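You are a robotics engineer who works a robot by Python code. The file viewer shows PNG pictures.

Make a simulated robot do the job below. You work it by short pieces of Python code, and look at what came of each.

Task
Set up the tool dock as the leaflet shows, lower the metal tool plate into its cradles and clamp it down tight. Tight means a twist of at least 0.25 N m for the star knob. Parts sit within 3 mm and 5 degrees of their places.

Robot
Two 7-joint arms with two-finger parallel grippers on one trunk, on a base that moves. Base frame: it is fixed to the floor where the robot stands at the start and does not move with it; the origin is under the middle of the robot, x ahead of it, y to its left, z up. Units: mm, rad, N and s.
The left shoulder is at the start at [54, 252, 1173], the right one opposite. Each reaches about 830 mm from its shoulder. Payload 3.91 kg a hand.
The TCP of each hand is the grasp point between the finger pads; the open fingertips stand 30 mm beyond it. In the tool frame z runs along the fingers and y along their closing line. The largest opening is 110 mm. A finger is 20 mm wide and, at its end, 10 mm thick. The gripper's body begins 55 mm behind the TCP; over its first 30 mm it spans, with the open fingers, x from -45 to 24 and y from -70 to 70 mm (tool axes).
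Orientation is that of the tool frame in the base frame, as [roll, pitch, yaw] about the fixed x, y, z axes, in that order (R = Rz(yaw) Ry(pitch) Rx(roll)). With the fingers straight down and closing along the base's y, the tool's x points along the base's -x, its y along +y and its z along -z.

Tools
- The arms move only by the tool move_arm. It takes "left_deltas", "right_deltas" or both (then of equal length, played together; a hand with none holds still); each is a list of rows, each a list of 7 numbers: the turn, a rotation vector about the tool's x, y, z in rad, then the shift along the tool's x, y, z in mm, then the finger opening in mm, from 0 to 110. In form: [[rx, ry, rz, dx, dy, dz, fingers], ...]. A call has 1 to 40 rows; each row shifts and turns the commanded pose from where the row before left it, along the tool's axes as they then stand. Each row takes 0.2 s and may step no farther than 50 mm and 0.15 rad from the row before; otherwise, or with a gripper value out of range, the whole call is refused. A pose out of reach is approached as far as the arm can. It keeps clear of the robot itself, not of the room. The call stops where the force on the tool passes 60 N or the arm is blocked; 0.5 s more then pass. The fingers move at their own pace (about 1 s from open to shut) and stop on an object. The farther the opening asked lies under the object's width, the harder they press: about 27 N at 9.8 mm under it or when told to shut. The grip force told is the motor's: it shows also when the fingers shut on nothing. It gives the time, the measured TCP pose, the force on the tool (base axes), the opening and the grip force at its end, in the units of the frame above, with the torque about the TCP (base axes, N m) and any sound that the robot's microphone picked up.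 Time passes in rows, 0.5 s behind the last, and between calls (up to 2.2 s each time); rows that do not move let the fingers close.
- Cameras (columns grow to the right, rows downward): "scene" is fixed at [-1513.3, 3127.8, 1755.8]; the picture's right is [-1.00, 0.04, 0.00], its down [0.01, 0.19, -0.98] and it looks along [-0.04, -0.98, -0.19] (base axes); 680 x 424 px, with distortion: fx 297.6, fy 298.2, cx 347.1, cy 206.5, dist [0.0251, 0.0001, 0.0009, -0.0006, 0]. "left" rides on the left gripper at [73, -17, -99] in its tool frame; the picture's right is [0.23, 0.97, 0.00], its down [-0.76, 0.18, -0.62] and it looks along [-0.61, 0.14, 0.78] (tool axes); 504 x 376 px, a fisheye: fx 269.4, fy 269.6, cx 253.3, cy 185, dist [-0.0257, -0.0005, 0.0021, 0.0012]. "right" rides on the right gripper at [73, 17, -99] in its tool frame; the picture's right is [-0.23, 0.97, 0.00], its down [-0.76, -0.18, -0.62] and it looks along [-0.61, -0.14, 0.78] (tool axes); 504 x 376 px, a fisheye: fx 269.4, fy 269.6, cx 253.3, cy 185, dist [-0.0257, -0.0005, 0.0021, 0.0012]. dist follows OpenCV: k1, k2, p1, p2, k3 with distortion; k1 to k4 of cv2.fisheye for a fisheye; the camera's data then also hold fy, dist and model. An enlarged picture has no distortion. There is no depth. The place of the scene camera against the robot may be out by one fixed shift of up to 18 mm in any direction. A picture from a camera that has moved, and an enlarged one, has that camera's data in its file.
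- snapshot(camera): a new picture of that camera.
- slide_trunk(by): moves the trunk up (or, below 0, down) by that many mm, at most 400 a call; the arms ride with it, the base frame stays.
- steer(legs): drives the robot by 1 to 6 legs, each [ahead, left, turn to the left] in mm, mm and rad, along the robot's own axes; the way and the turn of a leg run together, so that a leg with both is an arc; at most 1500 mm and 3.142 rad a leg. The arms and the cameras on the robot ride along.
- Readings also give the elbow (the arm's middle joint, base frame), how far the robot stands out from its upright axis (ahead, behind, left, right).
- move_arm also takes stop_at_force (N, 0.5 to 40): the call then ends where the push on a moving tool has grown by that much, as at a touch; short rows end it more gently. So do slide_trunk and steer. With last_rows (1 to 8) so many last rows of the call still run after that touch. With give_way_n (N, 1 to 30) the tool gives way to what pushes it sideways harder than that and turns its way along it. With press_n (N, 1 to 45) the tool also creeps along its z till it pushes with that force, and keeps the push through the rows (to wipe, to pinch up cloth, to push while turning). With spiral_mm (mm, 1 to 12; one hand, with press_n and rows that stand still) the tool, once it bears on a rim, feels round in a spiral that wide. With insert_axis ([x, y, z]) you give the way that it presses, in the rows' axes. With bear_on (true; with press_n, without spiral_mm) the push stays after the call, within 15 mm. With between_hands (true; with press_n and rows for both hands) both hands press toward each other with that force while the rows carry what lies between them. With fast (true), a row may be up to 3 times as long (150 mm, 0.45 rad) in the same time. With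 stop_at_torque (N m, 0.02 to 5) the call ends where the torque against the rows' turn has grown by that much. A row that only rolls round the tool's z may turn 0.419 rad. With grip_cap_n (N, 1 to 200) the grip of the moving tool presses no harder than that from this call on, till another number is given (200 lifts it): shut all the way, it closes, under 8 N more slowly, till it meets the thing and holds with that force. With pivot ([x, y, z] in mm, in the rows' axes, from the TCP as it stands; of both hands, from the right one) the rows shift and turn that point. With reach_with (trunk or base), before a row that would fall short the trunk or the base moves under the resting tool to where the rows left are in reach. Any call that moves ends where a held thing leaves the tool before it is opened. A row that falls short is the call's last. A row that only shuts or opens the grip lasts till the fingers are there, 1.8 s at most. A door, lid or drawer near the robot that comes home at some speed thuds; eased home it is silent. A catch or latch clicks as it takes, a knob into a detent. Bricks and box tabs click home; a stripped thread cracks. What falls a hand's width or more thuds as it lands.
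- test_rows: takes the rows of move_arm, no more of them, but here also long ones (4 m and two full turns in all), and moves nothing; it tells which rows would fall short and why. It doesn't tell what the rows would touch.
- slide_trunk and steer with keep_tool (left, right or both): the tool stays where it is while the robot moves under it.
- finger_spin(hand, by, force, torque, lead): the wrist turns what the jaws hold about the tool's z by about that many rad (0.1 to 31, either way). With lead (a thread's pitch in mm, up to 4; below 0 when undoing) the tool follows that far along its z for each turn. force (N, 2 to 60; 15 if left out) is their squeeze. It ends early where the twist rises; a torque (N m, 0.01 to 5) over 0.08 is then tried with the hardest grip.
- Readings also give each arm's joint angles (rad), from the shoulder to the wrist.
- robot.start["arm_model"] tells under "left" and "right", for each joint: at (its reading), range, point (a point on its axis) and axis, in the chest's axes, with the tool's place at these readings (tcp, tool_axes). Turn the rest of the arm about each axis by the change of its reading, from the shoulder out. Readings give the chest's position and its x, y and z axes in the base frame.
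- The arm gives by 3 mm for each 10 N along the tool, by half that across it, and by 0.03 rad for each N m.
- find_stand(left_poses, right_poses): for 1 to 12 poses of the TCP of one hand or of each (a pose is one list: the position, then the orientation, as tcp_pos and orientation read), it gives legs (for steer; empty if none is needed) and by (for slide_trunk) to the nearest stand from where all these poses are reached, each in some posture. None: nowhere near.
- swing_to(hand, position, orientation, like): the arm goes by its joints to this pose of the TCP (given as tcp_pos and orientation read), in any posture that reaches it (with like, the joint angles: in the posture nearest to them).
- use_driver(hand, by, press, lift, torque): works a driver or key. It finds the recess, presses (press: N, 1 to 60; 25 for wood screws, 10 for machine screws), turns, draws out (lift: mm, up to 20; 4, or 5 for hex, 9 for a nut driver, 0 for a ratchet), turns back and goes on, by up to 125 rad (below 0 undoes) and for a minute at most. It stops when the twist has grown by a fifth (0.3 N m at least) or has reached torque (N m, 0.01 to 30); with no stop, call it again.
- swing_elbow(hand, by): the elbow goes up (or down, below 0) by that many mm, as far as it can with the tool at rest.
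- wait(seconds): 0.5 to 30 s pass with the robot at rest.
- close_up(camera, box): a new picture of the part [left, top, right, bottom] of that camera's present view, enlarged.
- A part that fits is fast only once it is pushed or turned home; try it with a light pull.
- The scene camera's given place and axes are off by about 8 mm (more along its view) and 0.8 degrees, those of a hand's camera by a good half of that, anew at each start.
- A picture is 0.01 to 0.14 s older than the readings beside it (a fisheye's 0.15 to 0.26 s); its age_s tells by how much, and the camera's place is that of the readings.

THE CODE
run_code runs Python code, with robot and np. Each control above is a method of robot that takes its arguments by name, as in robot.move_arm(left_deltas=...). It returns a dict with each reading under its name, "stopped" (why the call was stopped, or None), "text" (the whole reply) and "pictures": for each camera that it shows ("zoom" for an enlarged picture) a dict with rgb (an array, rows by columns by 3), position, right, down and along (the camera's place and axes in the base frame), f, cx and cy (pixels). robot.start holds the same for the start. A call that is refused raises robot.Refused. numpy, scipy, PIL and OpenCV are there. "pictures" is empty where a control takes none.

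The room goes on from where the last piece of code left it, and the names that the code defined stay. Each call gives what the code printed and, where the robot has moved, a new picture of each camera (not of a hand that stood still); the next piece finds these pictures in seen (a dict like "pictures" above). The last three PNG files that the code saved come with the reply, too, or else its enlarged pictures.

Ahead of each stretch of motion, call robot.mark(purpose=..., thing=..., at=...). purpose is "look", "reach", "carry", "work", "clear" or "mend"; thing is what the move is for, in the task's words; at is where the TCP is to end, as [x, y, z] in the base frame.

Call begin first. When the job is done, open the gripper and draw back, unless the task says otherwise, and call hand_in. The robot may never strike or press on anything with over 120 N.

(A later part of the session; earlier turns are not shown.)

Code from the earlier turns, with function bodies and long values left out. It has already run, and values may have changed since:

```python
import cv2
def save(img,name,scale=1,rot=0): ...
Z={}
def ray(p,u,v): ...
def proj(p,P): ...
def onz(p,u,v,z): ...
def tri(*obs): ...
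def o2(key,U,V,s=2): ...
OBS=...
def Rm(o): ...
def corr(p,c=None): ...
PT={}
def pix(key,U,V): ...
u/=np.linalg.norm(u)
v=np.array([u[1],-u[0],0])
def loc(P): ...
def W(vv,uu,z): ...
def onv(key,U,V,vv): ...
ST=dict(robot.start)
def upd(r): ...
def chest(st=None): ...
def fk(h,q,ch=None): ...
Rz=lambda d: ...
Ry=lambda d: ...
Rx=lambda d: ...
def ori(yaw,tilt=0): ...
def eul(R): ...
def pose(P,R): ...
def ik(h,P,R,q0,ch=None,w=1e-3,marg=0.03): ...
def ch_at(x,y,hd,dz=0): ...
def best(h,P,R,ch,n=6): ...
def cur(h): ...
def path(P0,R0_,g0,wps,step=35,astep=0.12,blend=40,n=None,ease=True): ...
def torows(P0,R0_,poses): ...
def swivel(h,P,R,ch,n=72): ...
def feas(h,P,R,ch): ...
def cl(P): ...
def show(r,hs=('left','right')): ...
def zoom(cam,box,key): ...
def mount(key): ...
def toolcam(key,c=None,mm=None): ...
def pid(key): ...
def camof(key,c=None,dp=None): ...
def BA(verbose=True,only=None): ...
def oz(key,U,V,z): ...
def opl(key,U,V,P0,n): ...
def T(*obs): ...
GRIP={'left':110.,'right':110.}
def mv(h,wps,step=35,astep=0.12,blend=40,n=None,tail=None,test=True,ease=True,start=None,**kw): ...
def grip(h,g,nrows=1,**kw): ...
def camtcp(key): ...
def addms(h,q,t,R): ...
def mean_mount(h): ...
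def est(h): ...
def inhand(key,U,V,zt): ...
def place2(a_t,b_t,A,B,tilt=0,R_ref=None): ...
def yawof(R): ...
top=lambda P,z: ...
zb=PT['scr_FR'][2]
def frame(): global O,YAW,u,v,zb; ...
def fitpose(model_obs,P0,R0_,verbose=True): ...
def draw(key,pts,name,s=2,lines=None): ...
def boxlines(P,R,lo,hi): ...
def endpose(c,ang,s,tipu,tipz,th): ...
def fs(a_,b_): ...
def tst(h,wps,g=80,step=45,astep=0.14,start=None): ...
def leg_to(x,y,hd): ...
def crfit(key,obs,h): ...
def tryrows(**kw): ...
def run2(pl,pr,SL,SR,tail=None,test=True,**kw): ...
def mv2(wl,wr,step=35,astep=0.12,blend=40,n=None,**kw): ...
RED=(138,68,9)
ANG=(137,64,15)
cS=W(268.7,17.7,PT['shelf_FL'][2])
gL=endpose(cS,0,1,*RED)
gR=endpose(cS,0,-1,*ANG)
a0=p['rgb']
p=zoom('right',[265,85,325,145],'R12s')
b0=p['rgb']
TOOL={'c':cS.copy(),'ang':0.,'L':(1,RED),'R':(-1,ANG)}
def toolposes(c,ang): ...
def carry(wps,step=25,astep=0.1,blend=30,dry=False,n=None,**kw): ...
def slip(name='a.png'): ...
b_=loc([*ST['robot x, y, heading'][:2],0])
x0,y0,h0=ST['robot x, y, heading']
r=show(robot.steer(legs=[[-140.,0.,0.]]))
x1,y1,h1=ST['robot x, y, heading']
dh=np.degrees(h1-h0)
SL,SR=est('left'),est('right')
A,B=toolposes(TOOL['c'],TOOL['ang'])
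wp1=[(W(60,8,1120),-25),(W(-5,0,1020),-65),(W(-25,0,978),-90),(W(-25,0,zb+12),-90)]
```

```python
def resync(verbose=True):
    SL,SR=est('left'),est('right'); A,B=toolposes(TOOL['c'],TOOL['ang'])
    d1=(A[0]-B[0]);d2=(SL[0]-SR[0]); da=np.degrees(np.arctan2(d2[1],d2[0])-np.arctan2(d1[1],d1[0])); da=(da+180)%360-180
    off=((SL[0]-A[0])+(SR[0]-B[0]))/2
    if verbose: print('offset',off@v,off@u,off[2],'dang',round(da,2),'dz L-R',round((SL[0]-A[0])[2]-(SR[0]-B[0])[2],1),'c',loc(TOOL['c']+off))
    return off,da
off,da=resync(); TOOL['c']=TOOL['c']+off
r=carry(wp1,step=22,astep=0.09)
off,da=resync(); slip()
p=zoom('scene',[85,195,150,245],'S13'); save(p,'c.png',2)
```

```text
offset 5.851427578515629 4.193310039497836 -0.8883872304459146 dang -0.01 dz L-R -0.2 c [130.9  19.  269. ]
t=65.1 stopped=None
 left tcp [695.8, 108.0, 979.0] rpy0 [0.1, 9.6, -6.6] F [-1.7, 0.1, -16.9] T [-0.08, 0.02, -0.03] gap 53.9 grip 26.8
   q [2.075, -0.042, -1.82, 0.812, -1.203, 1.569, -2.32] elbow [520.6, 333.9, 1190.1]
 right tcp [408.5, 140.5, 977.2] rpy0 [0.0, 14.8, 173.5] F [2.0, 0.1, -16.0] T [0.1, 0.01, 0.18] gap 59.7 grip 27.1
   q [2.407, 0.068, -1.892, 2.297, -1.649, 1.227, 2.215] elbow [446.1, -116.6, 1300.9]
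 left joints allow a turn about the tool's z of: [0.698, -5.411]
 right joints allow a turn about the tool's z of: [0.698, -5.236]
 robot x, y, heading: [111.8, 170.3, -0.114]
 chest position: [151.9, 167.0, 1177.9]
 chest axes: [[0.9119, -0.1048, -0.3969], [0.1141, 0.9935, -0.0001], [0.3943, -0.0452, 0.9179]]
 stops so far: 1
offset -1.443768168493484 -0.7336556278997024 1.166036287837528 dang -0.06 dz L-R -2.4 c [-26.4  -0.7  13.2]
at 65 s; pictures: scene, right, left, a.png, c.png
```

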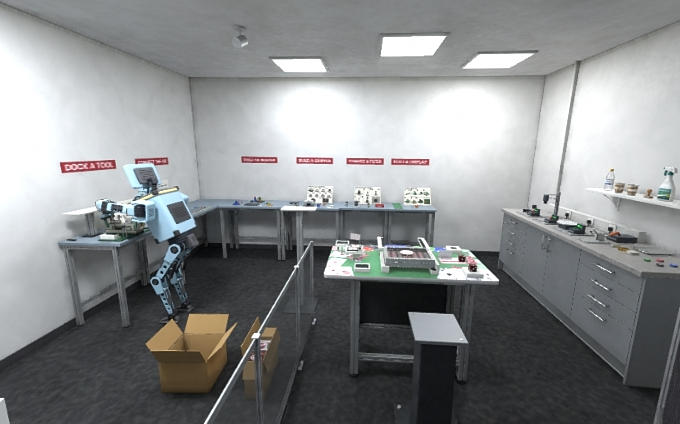

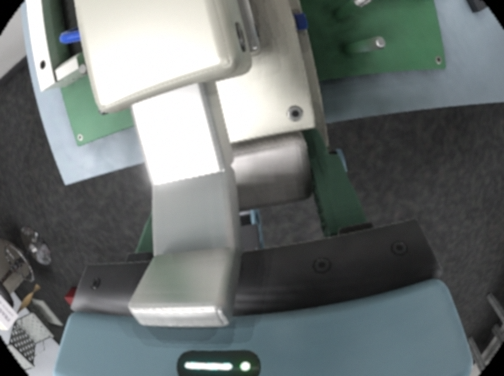

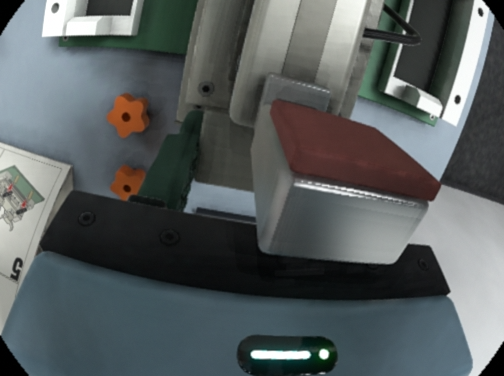

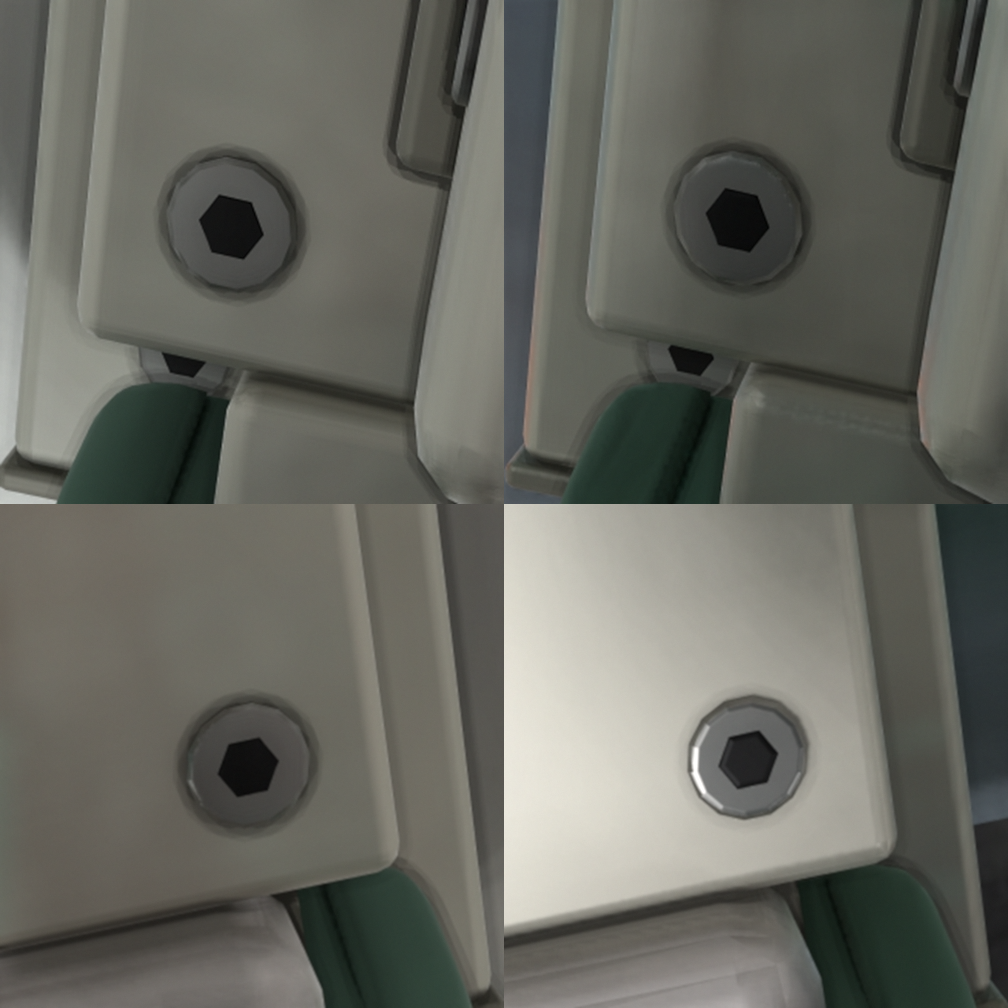

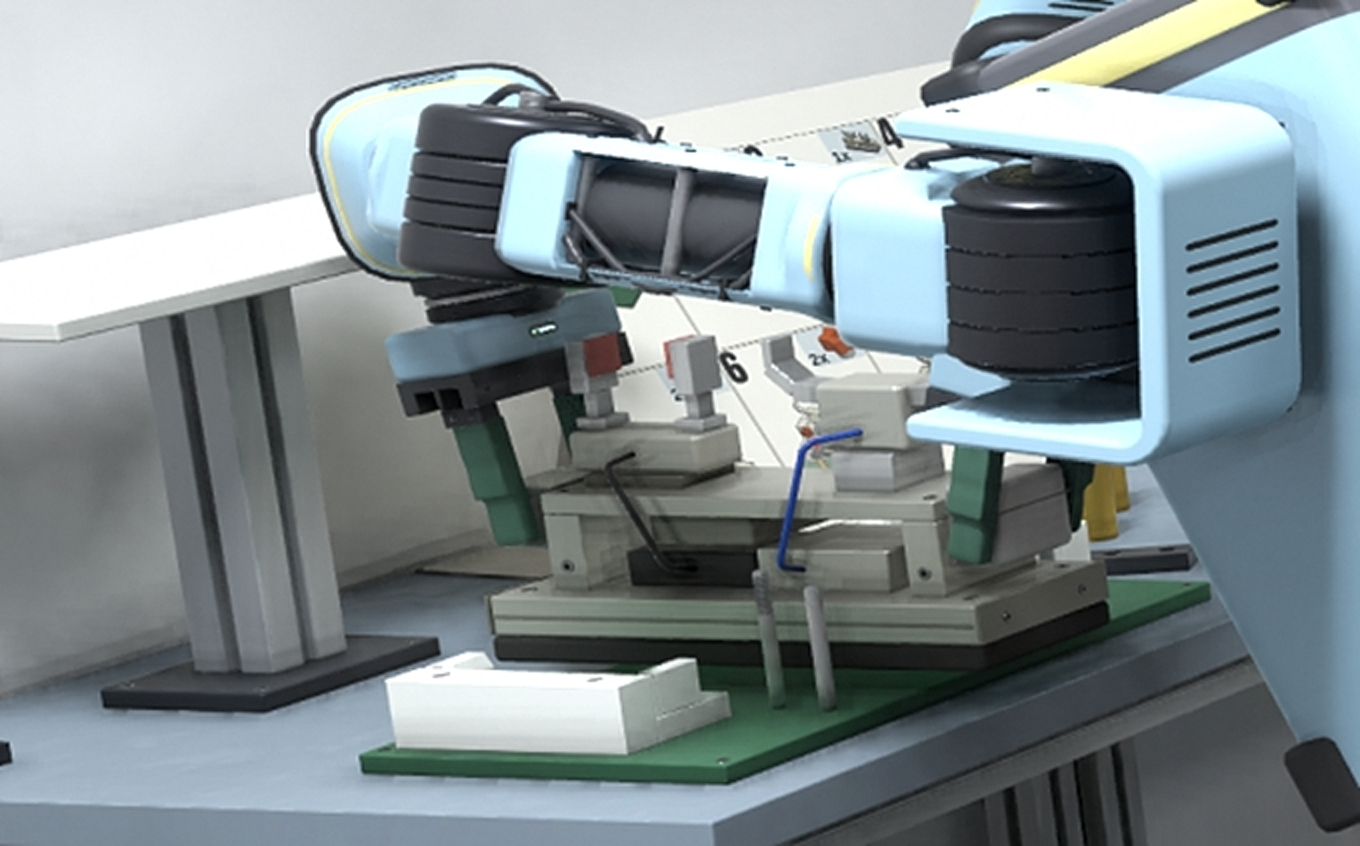

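```python
def hpose(c,az,tipu,tipz,th):
    """hand at azimuth az (deg from u, CCW) about c, camera inward"""
    return endpose(c,az,1,tipu,tipz,th)
cM=W(-26,-0.5,zb)
def swap_path(n=12,up=50):
    pl,pr=[],[]
    for t in np.linspace(0,1,n+1):
        m=lambda A,B: [A[i]+(B[i]-A[i])*t for i in range(3)]
        a_=m(RED,ANG);b_=m(ANG,RED); a_[1]+=up;b_[1]+=up; bul=8+25*np.sin(np.pi*t)
        a_[0]+=bul;b_[0]+=bul
        pl.append((*hpose(cM,-90+180*t,*a_),85)); pr.append((*hpose(cM,90+180*t,*b_),85))
    return pl,pr
pl,pr=swap_path()
pl+=[(*hpose(cM,90,*ANG),85)];pr+=[(*hpose(cM,270,*RED),85)]
for c,a_ in[(cM+[0,0,108],90),(W(-20,0,978),70),(W(-10,0,978),45),(W(0,0,978),20),(W(0,0,978),0),(W(0,0,zb+14),0)]:
    pl+=[(*hpose(c,a_,*ANG),85)];pr+=[(*hpose(c,a_+180,*RED),85)]
SL,SR=toolposes(TOOL['c']+off,TOOL['ang'])
print(len(pl),robot.test_rows(left_deltas=torows(*SL,pl),right_deltas=torows(*SR,pr))['text'])
```

```text
20 left hand would fall short: row 11 (row 11: joint 4 at its end (1 is at the shoulder); short by 45.0 mm and 0.279 rad; another posture of the arm reaches the last pose; with reach_with the robot looks for a place from which the rows are in reach)
right hand would fall short: row 3, 4 (row 3: joint 4 at its end (1 is at the shoulder); short by 8.0 mm and 0.052 rad; another posture of the arm reaches the last pose; with reach_with the robot looks for a place from which the rows are in reach)
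at 65 s; pictures: scene
```

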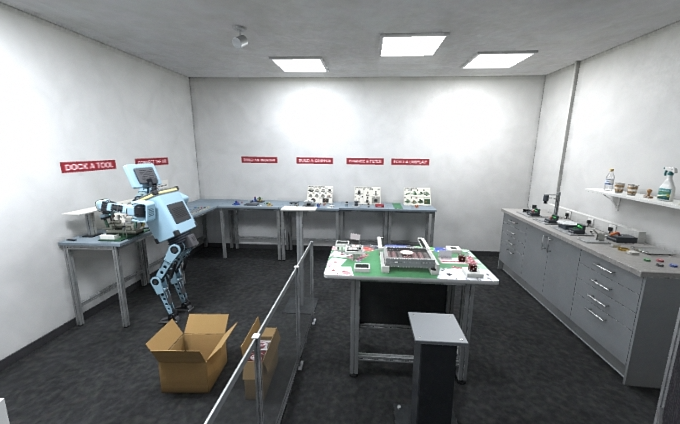

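```python
def swap_at(t,up=50):
    out=[]
    for A,B,az0 in((RED,ANG,-90),(ANG,RED,90)):
        a_=[A[i]+(B[i]-A[i])*t for i in range(3)]
        s=min(1,np.sin(np.pi*t)*2); a_[1]+=up; a_[0]+=8; a_[2]=a_[2]*(1-s)+3*s
        out.append((*hpose(cM,az0+180*t,*a_),85))
    return out
ts=np.linspace(0,1,19); pl=[swap_at(t)[0] for t in ts]; pr=[swap_at(t)[1] for t in ts]
# clearance of finger/body/camera sample points from the tool plate's boxes (tool frame: b, a (toward red), z)
TB=[([-51,-151,0],[51,151,42]),([-37,-121,42],[37,121,100]),([-27,119,63],[27,157,101]),([-30,-152,58],[30,-120,106]),([-22,34,100],[22,114,131]),([-11,36,131],[11,109,186]),([-22,-93,100],[22,-41,163]),([-11,-130,145],[11,-4,187]),([-52,-70,45],[-20,80,150])]
def handpts(g):
    P=[]
    for s in(1,-1):
        for zz,w,t in[(30,9,10),(15,10,10),(5,11,14),(-20,13,14),(-45,14,15),(-55,14,15)]:
            P+=[[x,s*(g/2+y),zz] for x in(-w,0,w) for y in(0,t)]
    P+=[[x,y,zz] for x in(-24,0,24) for y in np.linspace(-55,55,12) for zz in(-55,-80,-105)]
    P+=[[-45,y,zz] for y in(-16,0,16) for zz in(-62,-95)]
    P+=[[x,y,zz] for x in(66,80,97) for y in(-32,-17,0,17,32) for zz in(-90,-120)]
    return np.array(P,float)
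def boxdist(P,lo,hi):
    d=np.maximum(np.maximum(np.array(lo)-P,P-np.array(hi)),0); return np.linalg.norm(d,axis=1).min()
def toolclear(P,R,g,c,ang):
    X=(P+handpts(g)@R.T-c)@Rz(YAW+ang); ds=[boxdist(X,*b_) for b_ in TB]; return round(min(ds),0),int(np.argmin(ds))
print([toolclear(*p_,cM,-90) for p_ in pl]);print([toolclear(*p_,cM,-90) for p_ in pr])
pl+=[(*hpose(cM,90,*ANG),85)];pr+=[(*hpose(cM,270,*RED),85)]
for c,a_ in[(cM+[0,0,108],90),(W(-20,0,978),70),(W(-14,0,978),55),(W(-10,0,978),45),(W(0,0,978),20),(W(0,0,978),0),(W(0,0,zb+14),0)]:
    pl+=[(*hpose(c,a_,*ANG),85)];pr+=[(*hpose(c,a_+180,*RED),85)]
print(len(pl),robot.test_rows(left_deltas=torows(*SL,pl),right_deltas=torows(*SR,pr))['text'])
```

```text
[(np.float64(22.0), 2), (np.float64(16.0), 2), (np.float64(16.0), 2), (np.float64(16.0), 2), (np.float64(27.0), 2), (np.float64(39.0), 1), (np.float64(51.0), 8), (np.float64(60.0), 8), (np.float64(67.0), 5), (np.float64(70.0), 7), (np.float64(65.0), 7), (np.float64(61.0), 7), (np.float64(56.0), 8), (np.float64(38.0), 1), (np.float64(20.0), 3), (np.float64(9.0), 3), (np.float64(8.0), 3), (np.float64(8.0), 3), (np.float64(14.0), 3)]
[(np.float64(14.0), 3), (np.float64(8.0), 3), (np.float64(8.0), 3), (np.float64(9.0), 3), (np.float64(20.0), 3), (np.float64(38.0), 1), (np.float64(57.0), 7), (np.float64(61.0), 7), (np.float64(65.0), 7), (np.float64(70.0), 7), (np.float64(67.0), 5), (np.float64(63.0), 5), (np.float64(58.0), 1), (np.float64(39.0), 1), (np.float64(27.0), 2), (np.float64(16.0), 2), (np.float64(16.0), 2), (np.float64(16.0), 2), (np.float64(22.0), 2)]
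27 every row is in reach
at 65 s; pictures: scene
```

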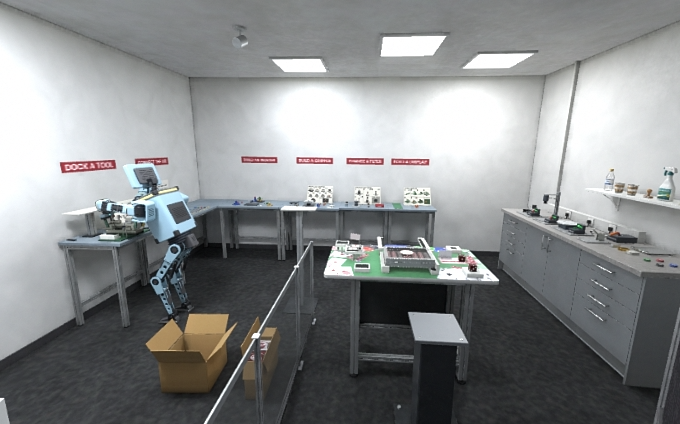

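```python
TOOL['c']=TOOL['c']+off
r=carry([(top(TOOL['c'],zb-3),-90)],step=4,stop_at_force=14)
SL,SR=est('left'),est('right'); A,B=toolposes(cM,-90); print(loc(SL[0])-loc(A[0]),loc(SR[0])-loc(B[0]))
```

```text
t=67.0 stopped=stopped in row 7 (left hand): the force on the tool changed by as much as was asked; the commanded pose now lies on the row's line, as far along as the tool got
 left tcp [693.9, 108.4, 968.6] rpy0 [0.0, 9.5, -6.2] F [1.8, -0.5, -14.2] T [-0.03, 0.08, 0.05] gap 53.9 grip 27.0
   q [2.058, -0.04, -1.831, 0.815, -1.208, 1.548, -2.316] elbow [520.6, 338.2, 1192.0]
 right tcp [409.3, 140.5, 965.3] rpy0 [0.0, 14.8, 173.6] F [-3.5, 0.4, -16.9] T [-0.02, -0.11, 0.08] gap 59.7 grip 27.1
   q [2.395, 0.052, -1.927, 2.295, -1.682, 1.206, 2.231] elbow [446.5, -111.5, 1297.5]
 left joints allow a turn about the tool's z of: [0.698, -5.411]
 right joints allow a turn about the tool's z of: [0.698, -5.236]
 robot x, y, heading: [111.8, 170.3, -0.114]
 chest position: [151.7, 168.2, 1177.6]
 chest axes: [[0.9125, -0.1048, -0.3955], [0.1141, 0.9935, 0.0], [0.3929, -0.0451, 0.9185]]
 stops so far: 1
 stopped in row 7 (left hand): the force on the tool changed by as much as was asked; the commanded pose now lies on the row's line, as far along as the tool got
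[1.3 0.3 2.4] [-1.   0.2  2.7]
at 67 s; pictures: scene, right, left
```

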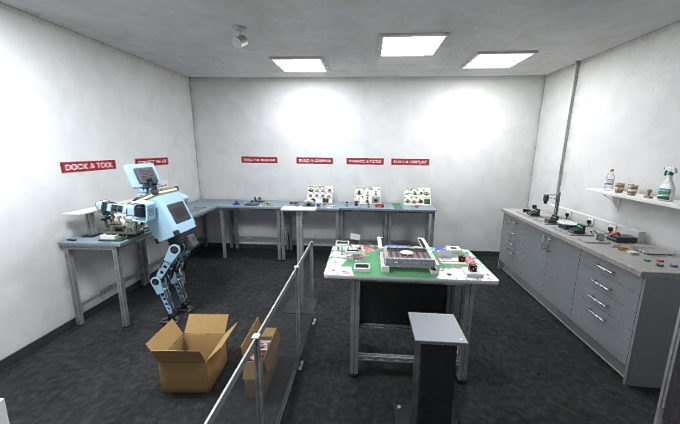

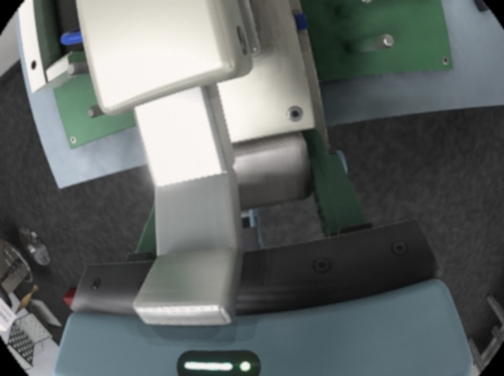

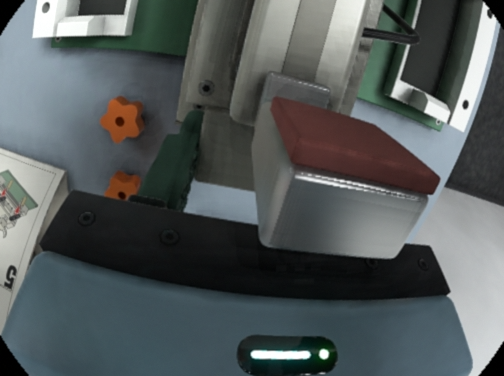

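```python
r=run2([(SL[0]-[0,0,d_],SL[1],0) for d_ in(1.5,3.2)],[(SR[0]-[0,0,d_],SR[1],0) for d_ in(1.5,3.2)],SL,SR)
SL,SR=est('left'),est('right'); print(loc(SL[0])-loc(A[0]),loc(SR[0])-loc(B[0]))
```

```text
t=67.5 stopped=None
 left tcp [693.8, 108.1, 968.6] rpy0 [0.0, 9.5, -6.3] F [1.5, -0.3, -7.7] T [0.39, -0.02, 0.01] gap 53.9 grip 26.4
   q [2.056, -0.044, -1.831, 0.81, -1.208, 1.55, -2.321] elbow [523.4, 335.7, 1191.4]
 right tcp [409.3, 140.8, 965.3] rpy0 [0.0, 14.8, 173.5] F [2.2, 1.5, -7.0] T [0.35, 0.18, 0.36] gap 59.7 grip 26.4
   q [2.391, 0.052, -1.927, 2.293, -1.684, 1.206, 2.232] elbow [449.3, -108.0, 1298.9]
 left joints allow a turn about the tool's z of: [0.698, -5.411]
 right joints allow a turn about the tool's z of: [0.698, -5.236]
 robot x, y, heading: [111.9, 170.4, -0.112]
 chest position: [151.3, 168.5, 1178.0]
 chest axes: [[0.9129, -0.1049, -0.3945], [0.1141, 0.9935, -0.0002], [0.3919, -0.0448, 0.9189]]
 stops so far: 1
[1.1 0.2 2.3] [-1.   0.5  2.7]
at 68 s; pictures: scene
```

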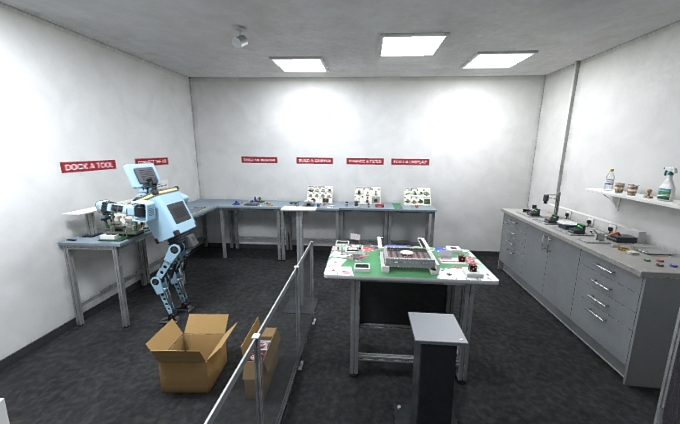

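```python
cM=W(-26,-0.2,zb)
robot.mark(purpose='reach',thing='tool plate',at=hpose(cM,90,*ANG)[0].tolist())
r=robot.move_arm(left_deltas=[[0.]*6+[85.]],right_deltas=[[0.]*6+[85.]]); GRIP['left']=GRIP['right']=85; show(r)
SL,SR=est('left'),est('right'); print(loc(SL[0])-loc(A[0]),loc(SR[0])-loc(B[0]))
pl,pr=[],[]
def lift_pose(az,M,up,out): return (*hpose(cM,az,M[0]+out,M[1]+up,M[2]),85)
for up,out in[(8,1),(24,3),(43,6)]:
    pl.append(lift_pose(-90,RED,up,out)); pr.append(lift_pose(90,ANG,up,out))
n=27; k=np.arange(n)+0.5; wv=np.minimum(1,np.minimum(k,n-k)/2.5); ts=np.concatenate([[0],np.cumsum(wv)/wv.sum()])
for t in ts:
    a_,b_=swap_at(t,56); pl.append(a_); pr.append(b_)
for up,out in[(43,6),(28,4),(14,2),(5,1),(2,0)]:
    pl.append(lift_pose(90,ANG,up,out)); pr.append(lift_pose(270,RED,up,out))
print(len(pl),min(toolclear(*p_,cM,-90)[0] for p_ in pl+pr),max(np.linalg.norm(x[:3]) for x in torows(*SL,pl)+torows(*SR,pr)))
```

```text
t=70.0 stopped=None
 left tcp [695.8, 108.3, 968.9] rpy0 [-0.0, 9.4, -6.6] F [-0.2, -0.9, -0.5] T [-0.02, -0.04, 0.05] gap 85.1 grip 0.0
   q [2.056, -0.047, -1.829, 0.801, -1.213, 1.55, -2.33] elbow [519.8, 333.5, 1187.4]
 right tcp [409.3, 140.8, 965.6] rpy0 [0.4, 15.1, 173.4] F [-0.1, -0.5, -1.5] T [0.03, 0.03, 0.02] gap 84.8 grip 0.0
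   q [2.393, 0.049, -1.927, 2.286, -1.677, 1.215, 2.229] elbow [448.9, -109.3, 1293.4]
 left joints allow a turn about the tool's z of: [0.698, -5.411]
 right joints allow a turn about the tool's z of: [0.698, -5.236]
 robot x, y, heading: [111.9, 170.3, -0.114]
 chest position: [151.0, 167.7, 1180.6]
 chest axes: [[0.9132, -0.1049, -0.3938], [0.1141, 0.9935, -0.0001], [0.3913, -0.0448, 0.9192]]
 stops so far: 1
[0.4 0.8 3.6] [0.6 0.4 3. ]
36 6.0 0.13871120177265128
at 70 s; pictures: scene, right, left
```

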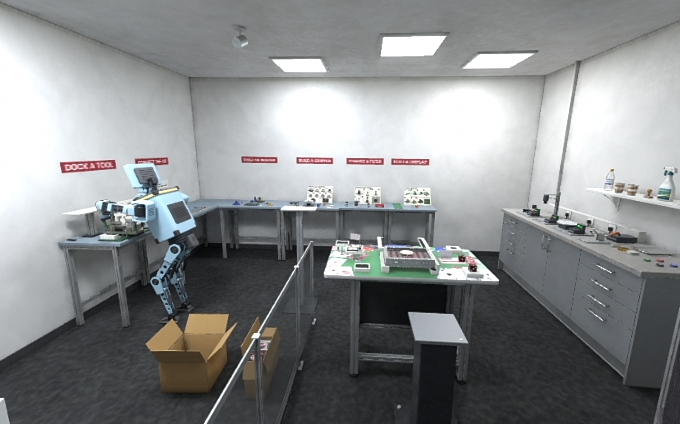

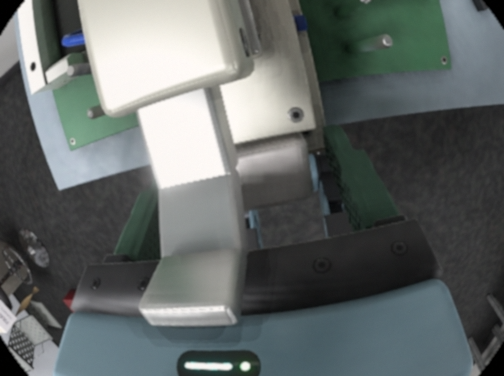

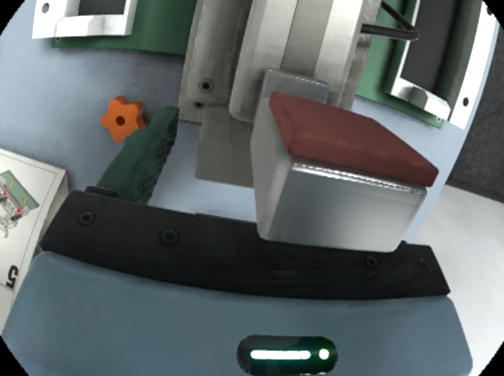

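```python
p=zoom('right',[275,0,470,135],'R14a'); save(p,'a.png',2)
p=zoom('right',[20,45,120,165],'R14b'); save(p,'b.png',2)
p=zoom('left',[25,0,225,150],'L14a'); save(p,'c.png',2)
```

```text
at 70 s; pictures: a.png, b.png, c.png
```

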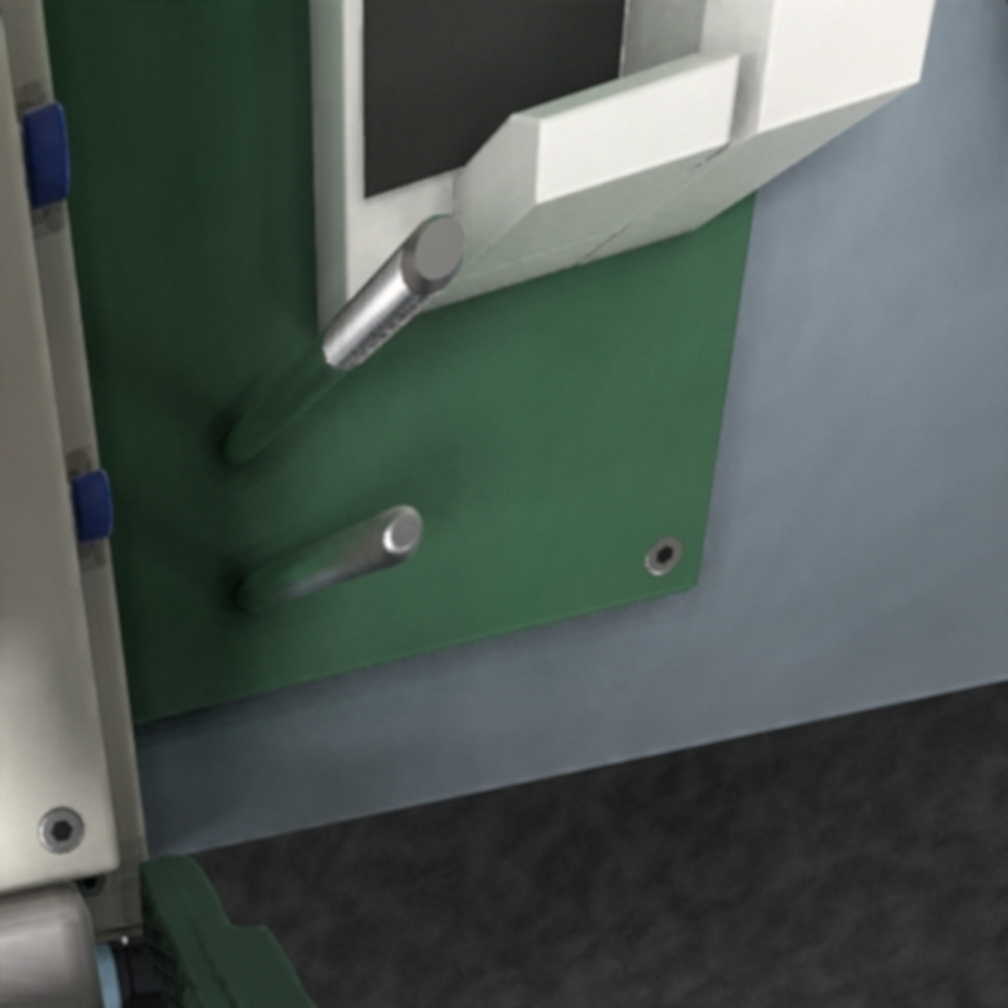

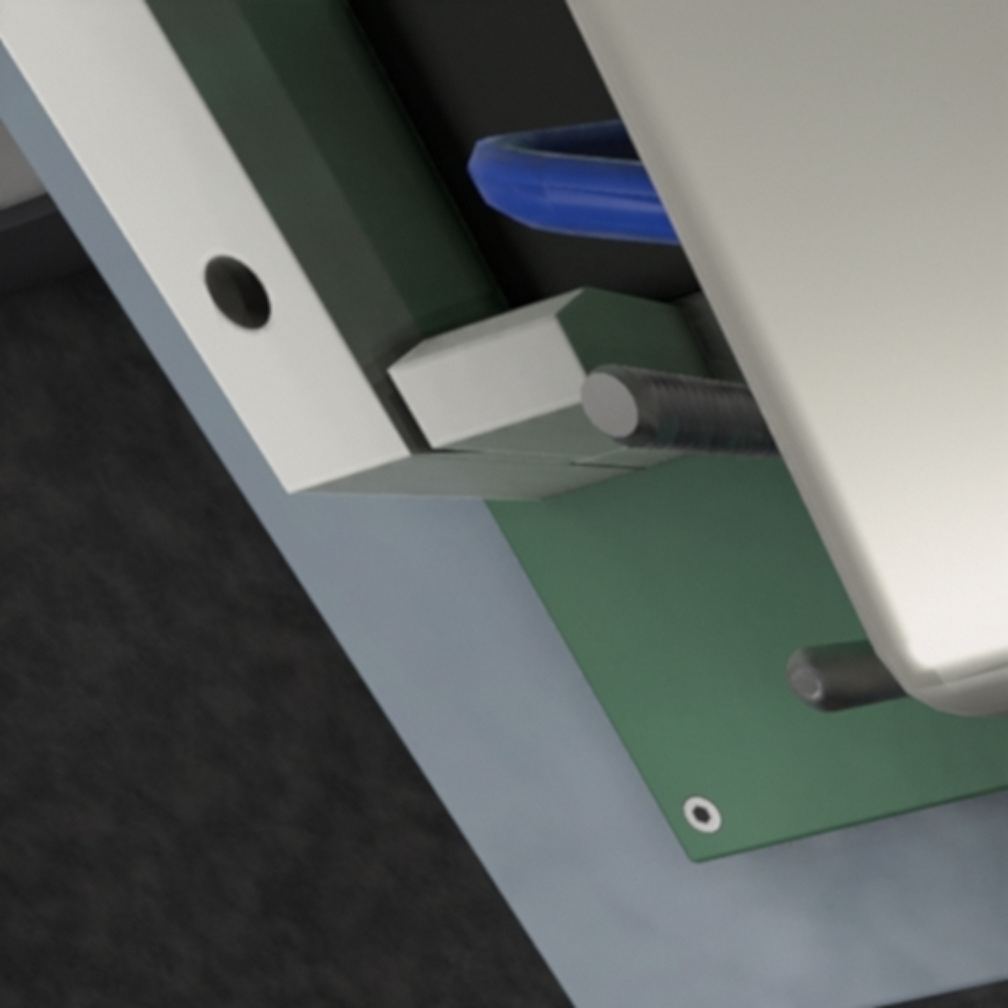

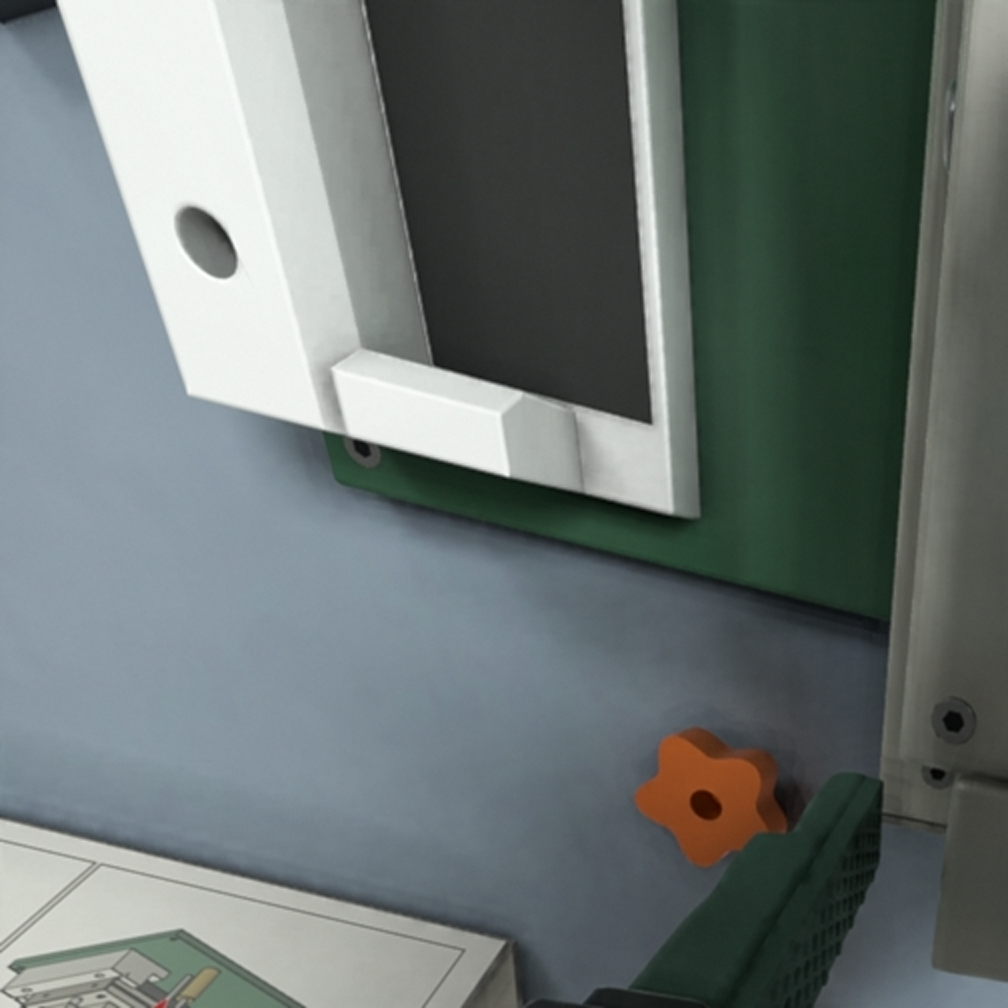

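```python
new={'studR':('R14a',(438,249)),'pinR':('R14a',(402,533)),'scr_FR':('R14a',(663,555.5)),'studL':('R14b',(609,405)),'pinL':('R14b',(805,680)),'scr_FL':('R14b',(702,814.5)),'scr_BR':('L14a',(362,450)),'knobA':('L14a',(706,804))}
for k,(a_,uv) in new.items(): print(k,loc(oz(a_,*uv,PT[k][2]))-loc(PT[k]))
print('cr holes',loc(oz('R14b',238,292,zb+38.3)),loc(oz('L14a',206,241.5,zb+38.3)))
sA=loc(oz('R14a',61,830,zb+99.1));sB=loc(oz('L14a',953,721,zb+99.1)); print('tool screws',sA,sB,'centre v',(sA[0]+sB[0])/2,'u',(sA[1]+sB[1])/2+27.8)
```

```text
studR [ 1.9 -0.1  0. ]
pinR [ 1.4 -0.3  0. ]
scr_FR [ 1.3 -1.   0. ]
studL [ 1.7 -0.2  0. ]
pinL [ 2.2 -0.2  0. ]
scr_FL [ 2.2 -1.5  0. ]
scr_BR [ 0.2 -2.9  0. ]
knobA [-0.2 -1.5  0. ]
cr holes [-42.8 168.1  38.3] [  44.5 -171.3   38.3]
tool screws [-138.6  -28.4   99.1] [ 83.6 -28.7  99.1] centre v -27.499178006751798 u -0.7480179302255685
at 70 s; pictures: none, as the robot has not moved
```

```python
for k,(a_,uv) in new.items(): OBS[k][a_]=uv
cM=W(-27.3,-0.6,zb)
pl,pr=[],[]
for up,out in[(10,1),(25,3),(43,6)]:
    pl.append(lift_pose(-90,RED,up,out)); pr.append(lift_pose(90,ANG,up,out))
for t in ts:
    a_,b_=swap_at(t,56); pl.append(a_); pr.append(b_)
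for up,out in[(45,6),(31,4),(17,2),(7,1),(3,0)]:
    pl.append(lift_pose(90,ANG,up,out)); pr.append(lift_pose(270,RED,up,out))
r=run2(pl,pr,SL,SR)
SL,SR=est('left'),est('right'); A,B=hpose(cM,90,*ANG),hpose(cM,270,*RED); print(loc(SL[0])-loc(A[0]),loc(SR[0])-loc(B[0]))
```

```text
t=77.8 stopped=None
 left tcp [409.3, 141.2, 962.6] rpy0 [-0.1, 14.7, 173.5] F [-0.1, -0.8, -0.7] T [0.02, -0.03, 0.0] gap 85.1 grip 0.0
   q [2.574, -0.016, -2.058, 2.307, -1.632, 0.983, 2.257] elbow [475.5, 352.1, 1344.8]
 right tcp [693.0, 107.0, 967.6] rpy0 [0.5, 8.9, -6.6] F [0.1, 0.7, -0.5] T [0.02, -0.01, -0.03] gap 84.8 grip 0.1
   q [2.0, -0.04, -1.703, 0.81, -1.339, 1.59, -2.3] elbow [472.6, -77.8, 1176.9]
 left joints allow a turn about the tool's z of: [5.236, -0.698]
 right joints allow a turn about the tool's z of: [5.411, -0.698]
 robot x, y, heading: [111.9, 170.4, -0.114]
 chest position: [150.9, 167.6, 1180.7]
 chest axes: [[0.9132, -0.1049, -0.3937], [0.1141, 0.9935, -0.0001], [0.3911, -0.0449, 0.9192]]
 stops so far: 1
[-0.5  0.6 -0.9] [-0.5 -1.7 -0.3]
at 78 s; pictures: scene, right, left
```

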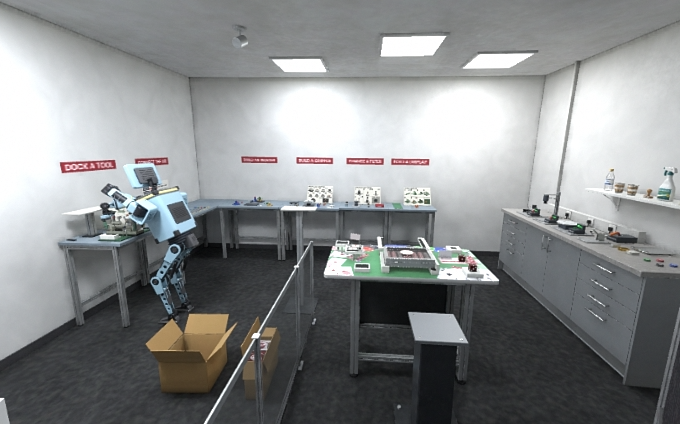

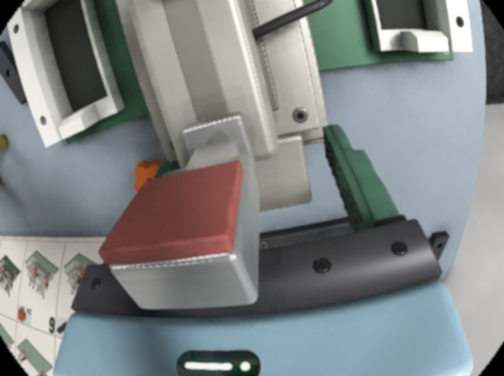

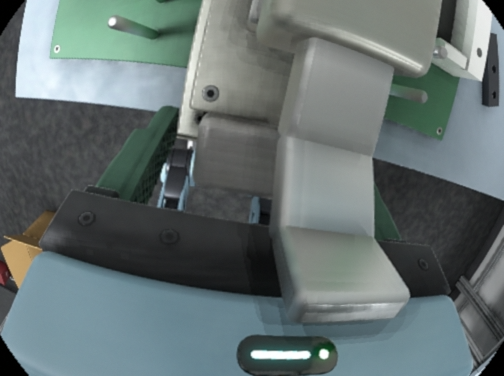

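```python
p=zoom('left',[180,65,240,125],'L15s'); a0=p['rgb']
p=zoom('right',[265,85,325,145],'R15s'); b0=p['rgb']
def hexc(img):
    g=cv2.cvtColor(np.asarray(img).astype(np.uint8),cv2.COLOR_RGB2GRAY); g=cv2.GaussianBlur(g,(5,5),0)
    best=None
    for thr in(30,40,50,60):
        n,lab,st,cen=cv2.connectedComponentsWithStats((g<thr).astype(np.uint8))
        for i in range(1,n):
            w,h_,A_=st[i,2],st[i,3],st[i,4]
            if 1500<A_<5000 and 0.75<w/h_<1.33 and A_/(w*h_)>0.62 and best is None: best=cen[i]
    return best
def screw_rel(key,M,sb):
    """offset of the seen upper screw from its nominal place, in the tool-plate frame (b,a) of that end"""
    uv=hexc(Z[key]['rgb']); o,d=ray(toolcam(key),*uv)
    R=ori(90,-M[2]); P=np.array([0,M[0],M[1]])-30*R[:,2]
    o=P+R@o; d=R@d; X=o+d*(99.1-o[2])/d[2]; return uv.round(1),X[:2]-[np.sign(X[0])*27.8,111.5]
print(screw_rel('L15s',ANG,1),screw_rel('R15s',RED,1),'| stage 1:',screw_rel('L12s',RED,1),screw_rel('R12s',ANG,1))
save(np.hstack([a0,b0]),'a.png')
```

```text
(array([269.8, 258.6]), array([-1.9,  2.4])) (array([281. , 273.4]), array([-2. , -0.1])) | stage 1: (array([231.2, 226.7]), array([ 0.5, -1. ])) (array([247.6, 262.9]), array([-0.2,  1. ]))
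at 78 s; pictures: a.png
```

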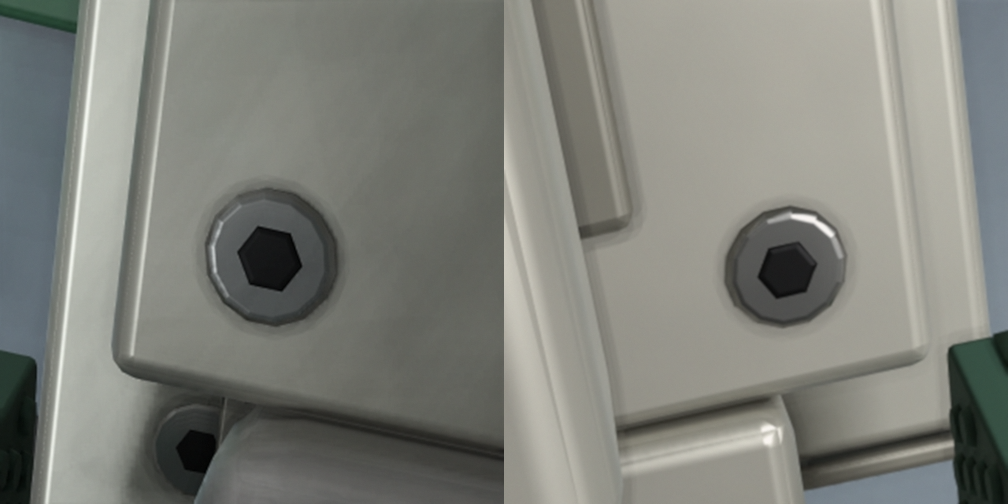

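```python
PL=SL[0]-2.2*u-2.0*v+[0,0,0.8]; PR=SR[0]+1.8*u
r=run2([(PL,A[1],72)],[(PR,B[1],68)],SL,SR,tail=[0])
SL,SR=est('left'),est('right'); print(loc(SL[0])-loc(A[0]),loc(SR[0])-loc(B[0]))
a0=zoom('left',[180,65,240,125],'L16s')['rgb']; b0=zoom('right',[265,85,325,145],'R16s')['rgb']
print(screw_rel('L16s',ANG,1),screw_rel('R16s',RED,1))
TOOL.update(c=cM.copy(),ang=90.,L=(1,ANG),R=(-1,RED))
off,da=resync()
wp2=[(cM+[0,0,100],90),(W(-18,0,980),62),(W(-6,0,980),20),(W(0,0,975),0),(W(0,0,zb+50),0)]
print(carry(wp2,dry=True,step=22,astep=0.09,blend=18))
```

```text
t=79.0 stopped=None
 left tcp [406.5, 140.3, 962.7] rpy0 [-0.1, 15.2, 173.6] F [3.1, -0.2, 0.8] T [-0.04, 0.02, -0.03] gap 60.0 grip 26.4
   q [2.576, -0.028, -2.051, 2.309, -1.635, 0.99, 2.274] elbow [474.6, 347.3, 1347.5]
 right tcp [693.3, 109.0, 966.3] rpy0 [-0.1, 9.3, -6.3] F [-1.7, -1.1, 0.8] T [0.01, -0.01, 0.03] gap 53.7 grip 26.7
   q [1.998, -0.059, -1.707, 0.78, -1.339, 1.602, -2.316] elbow [476.4, -74.3, 1174.9]
 left joints allow a turn about the tool's z of: [5.236, -0.698]
 right joints allow a turn about the tool's z of: [5.411, -0.698]
 robot x, y, heading: [111.9, 170.3, -0.114]
 chest position: [151.1, 167.5, 1180.7]
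 chest axes: [[0.9132, -0.1049, -0.3939], [0.1141, 0.9935, 0.0], [0.3913, -0.0449, 0.9192]]
 stops so far: 1
[-2.1 -1.2  0.6] [ 0.4  1.  -0.1]
(array([229.6, 205.9]), array([0.5, 0.2])) (array([247.7, 280.1]), array([-0. , -0.1]))
offset -0.8896788134385188 -0.09404194660425413 0.2827604411403968 dang 0.43 dz L-R 0.7 c [-28.2  -0.7   0.3]
(27, 'every row is in reach')
at 79 s; pictures: scene, right, left, 247_zoom.png, 248_zoom.png
```

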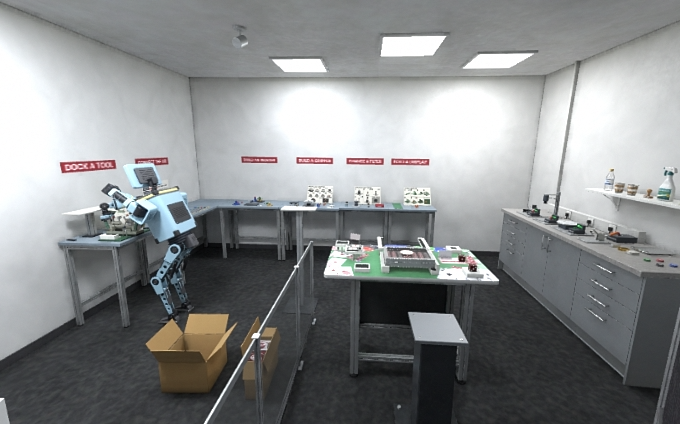

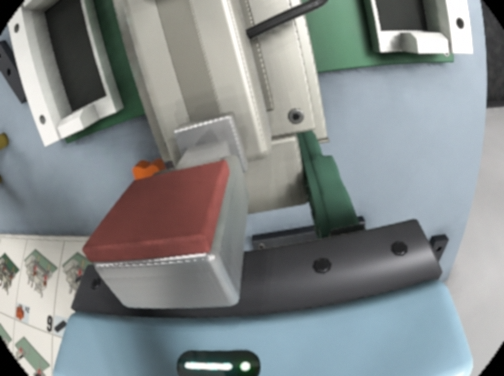

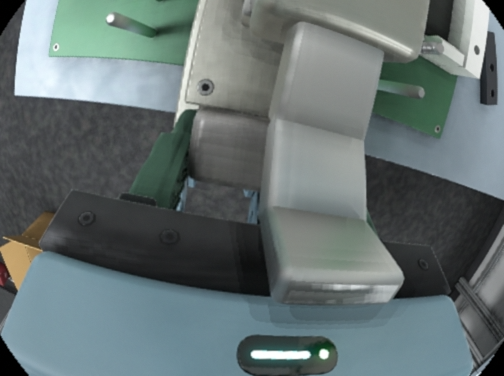

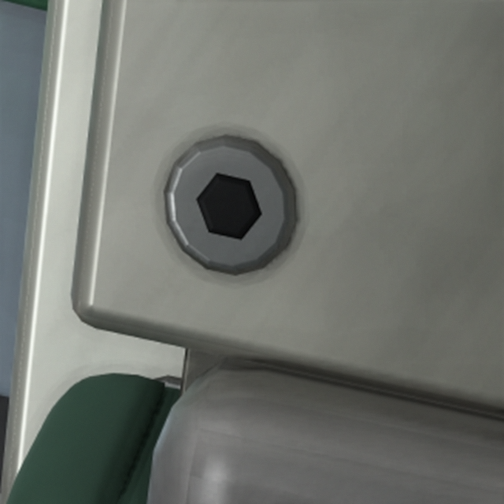

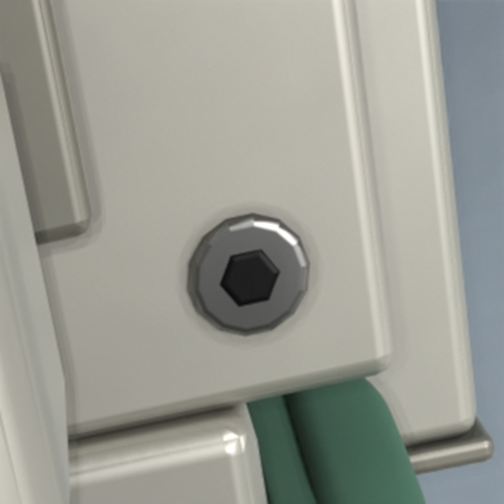

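```python
TOOL['c']=TOOL['c']+off*[1,1,0]
robot.mark(purpose='carry',thing='tool plate',at=endpose(W(0,0,zb+14),0,1,*ANG)[0].tolist())
r=carry(wp2,step=22,astep=0.09,blend=18)
off,da=resync(); slip('c.png'); print(screw_rel('Ls',ANG,1),screw_rel('Rs',RED,1))
p=zoom('scene',[88,205,140,245],'S17'); save(p,'b.png',2)
```

```text
t=84.9 stopped=None
 left tcp [595.0, 265.3, 1013.4] rpy0 [-0.0, 14.6, 83.7] F [1.6, 3.0, -16.1] T [0.13, 0.15, 0.28] gap 59.9 grip 26.6
   q [2.248, 0.763, -1.827, 1.93, -1.3, 1.206, -0.461] elbow [475.7, 595.4, 1231.9]
 right tcp [565.2, -19.4, 1015.5] rpy0 [-0.0, 8.3, -96.0] F [-3.4, -2.9, -17.6] T [-0.25, -0.11, 0.22] gap 53.7 grip 27.6
   q [2.243, 0.679, -1.801, 1.892, -1.337, 1.312, -0.412] elbow [387.2, -298.5, 1237.2]
 left joints allow a turn about the tool's z of: [2.443, -3.84]
 right joints allow a turn about the tool's z of: [3.665, -2.618]
 robot x, y, heading: [111.9, 170.3, -0.114]
 chest position: [152.5, 166.6, 1177.9]
 chest axes: [[0.9118, -0.1047, -0.397], [0.1141, 0.9935, 0.0], [0.3944, -0.0453, 0.9178]]
 stops so far: 1
offset 1.0363199440753332 0.8871497003228402 0.38952993541880687 dang 0.57 dz L-R 1.6 c [ 1.   0.9 50.4]
(array([229.3, 212.5]), array([0.5, 0.6])) (array([249.4, 283.1]), array([-0.2,  0.2]))
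at 85 s; pictures: scene, right, left, c.png, b.png
```

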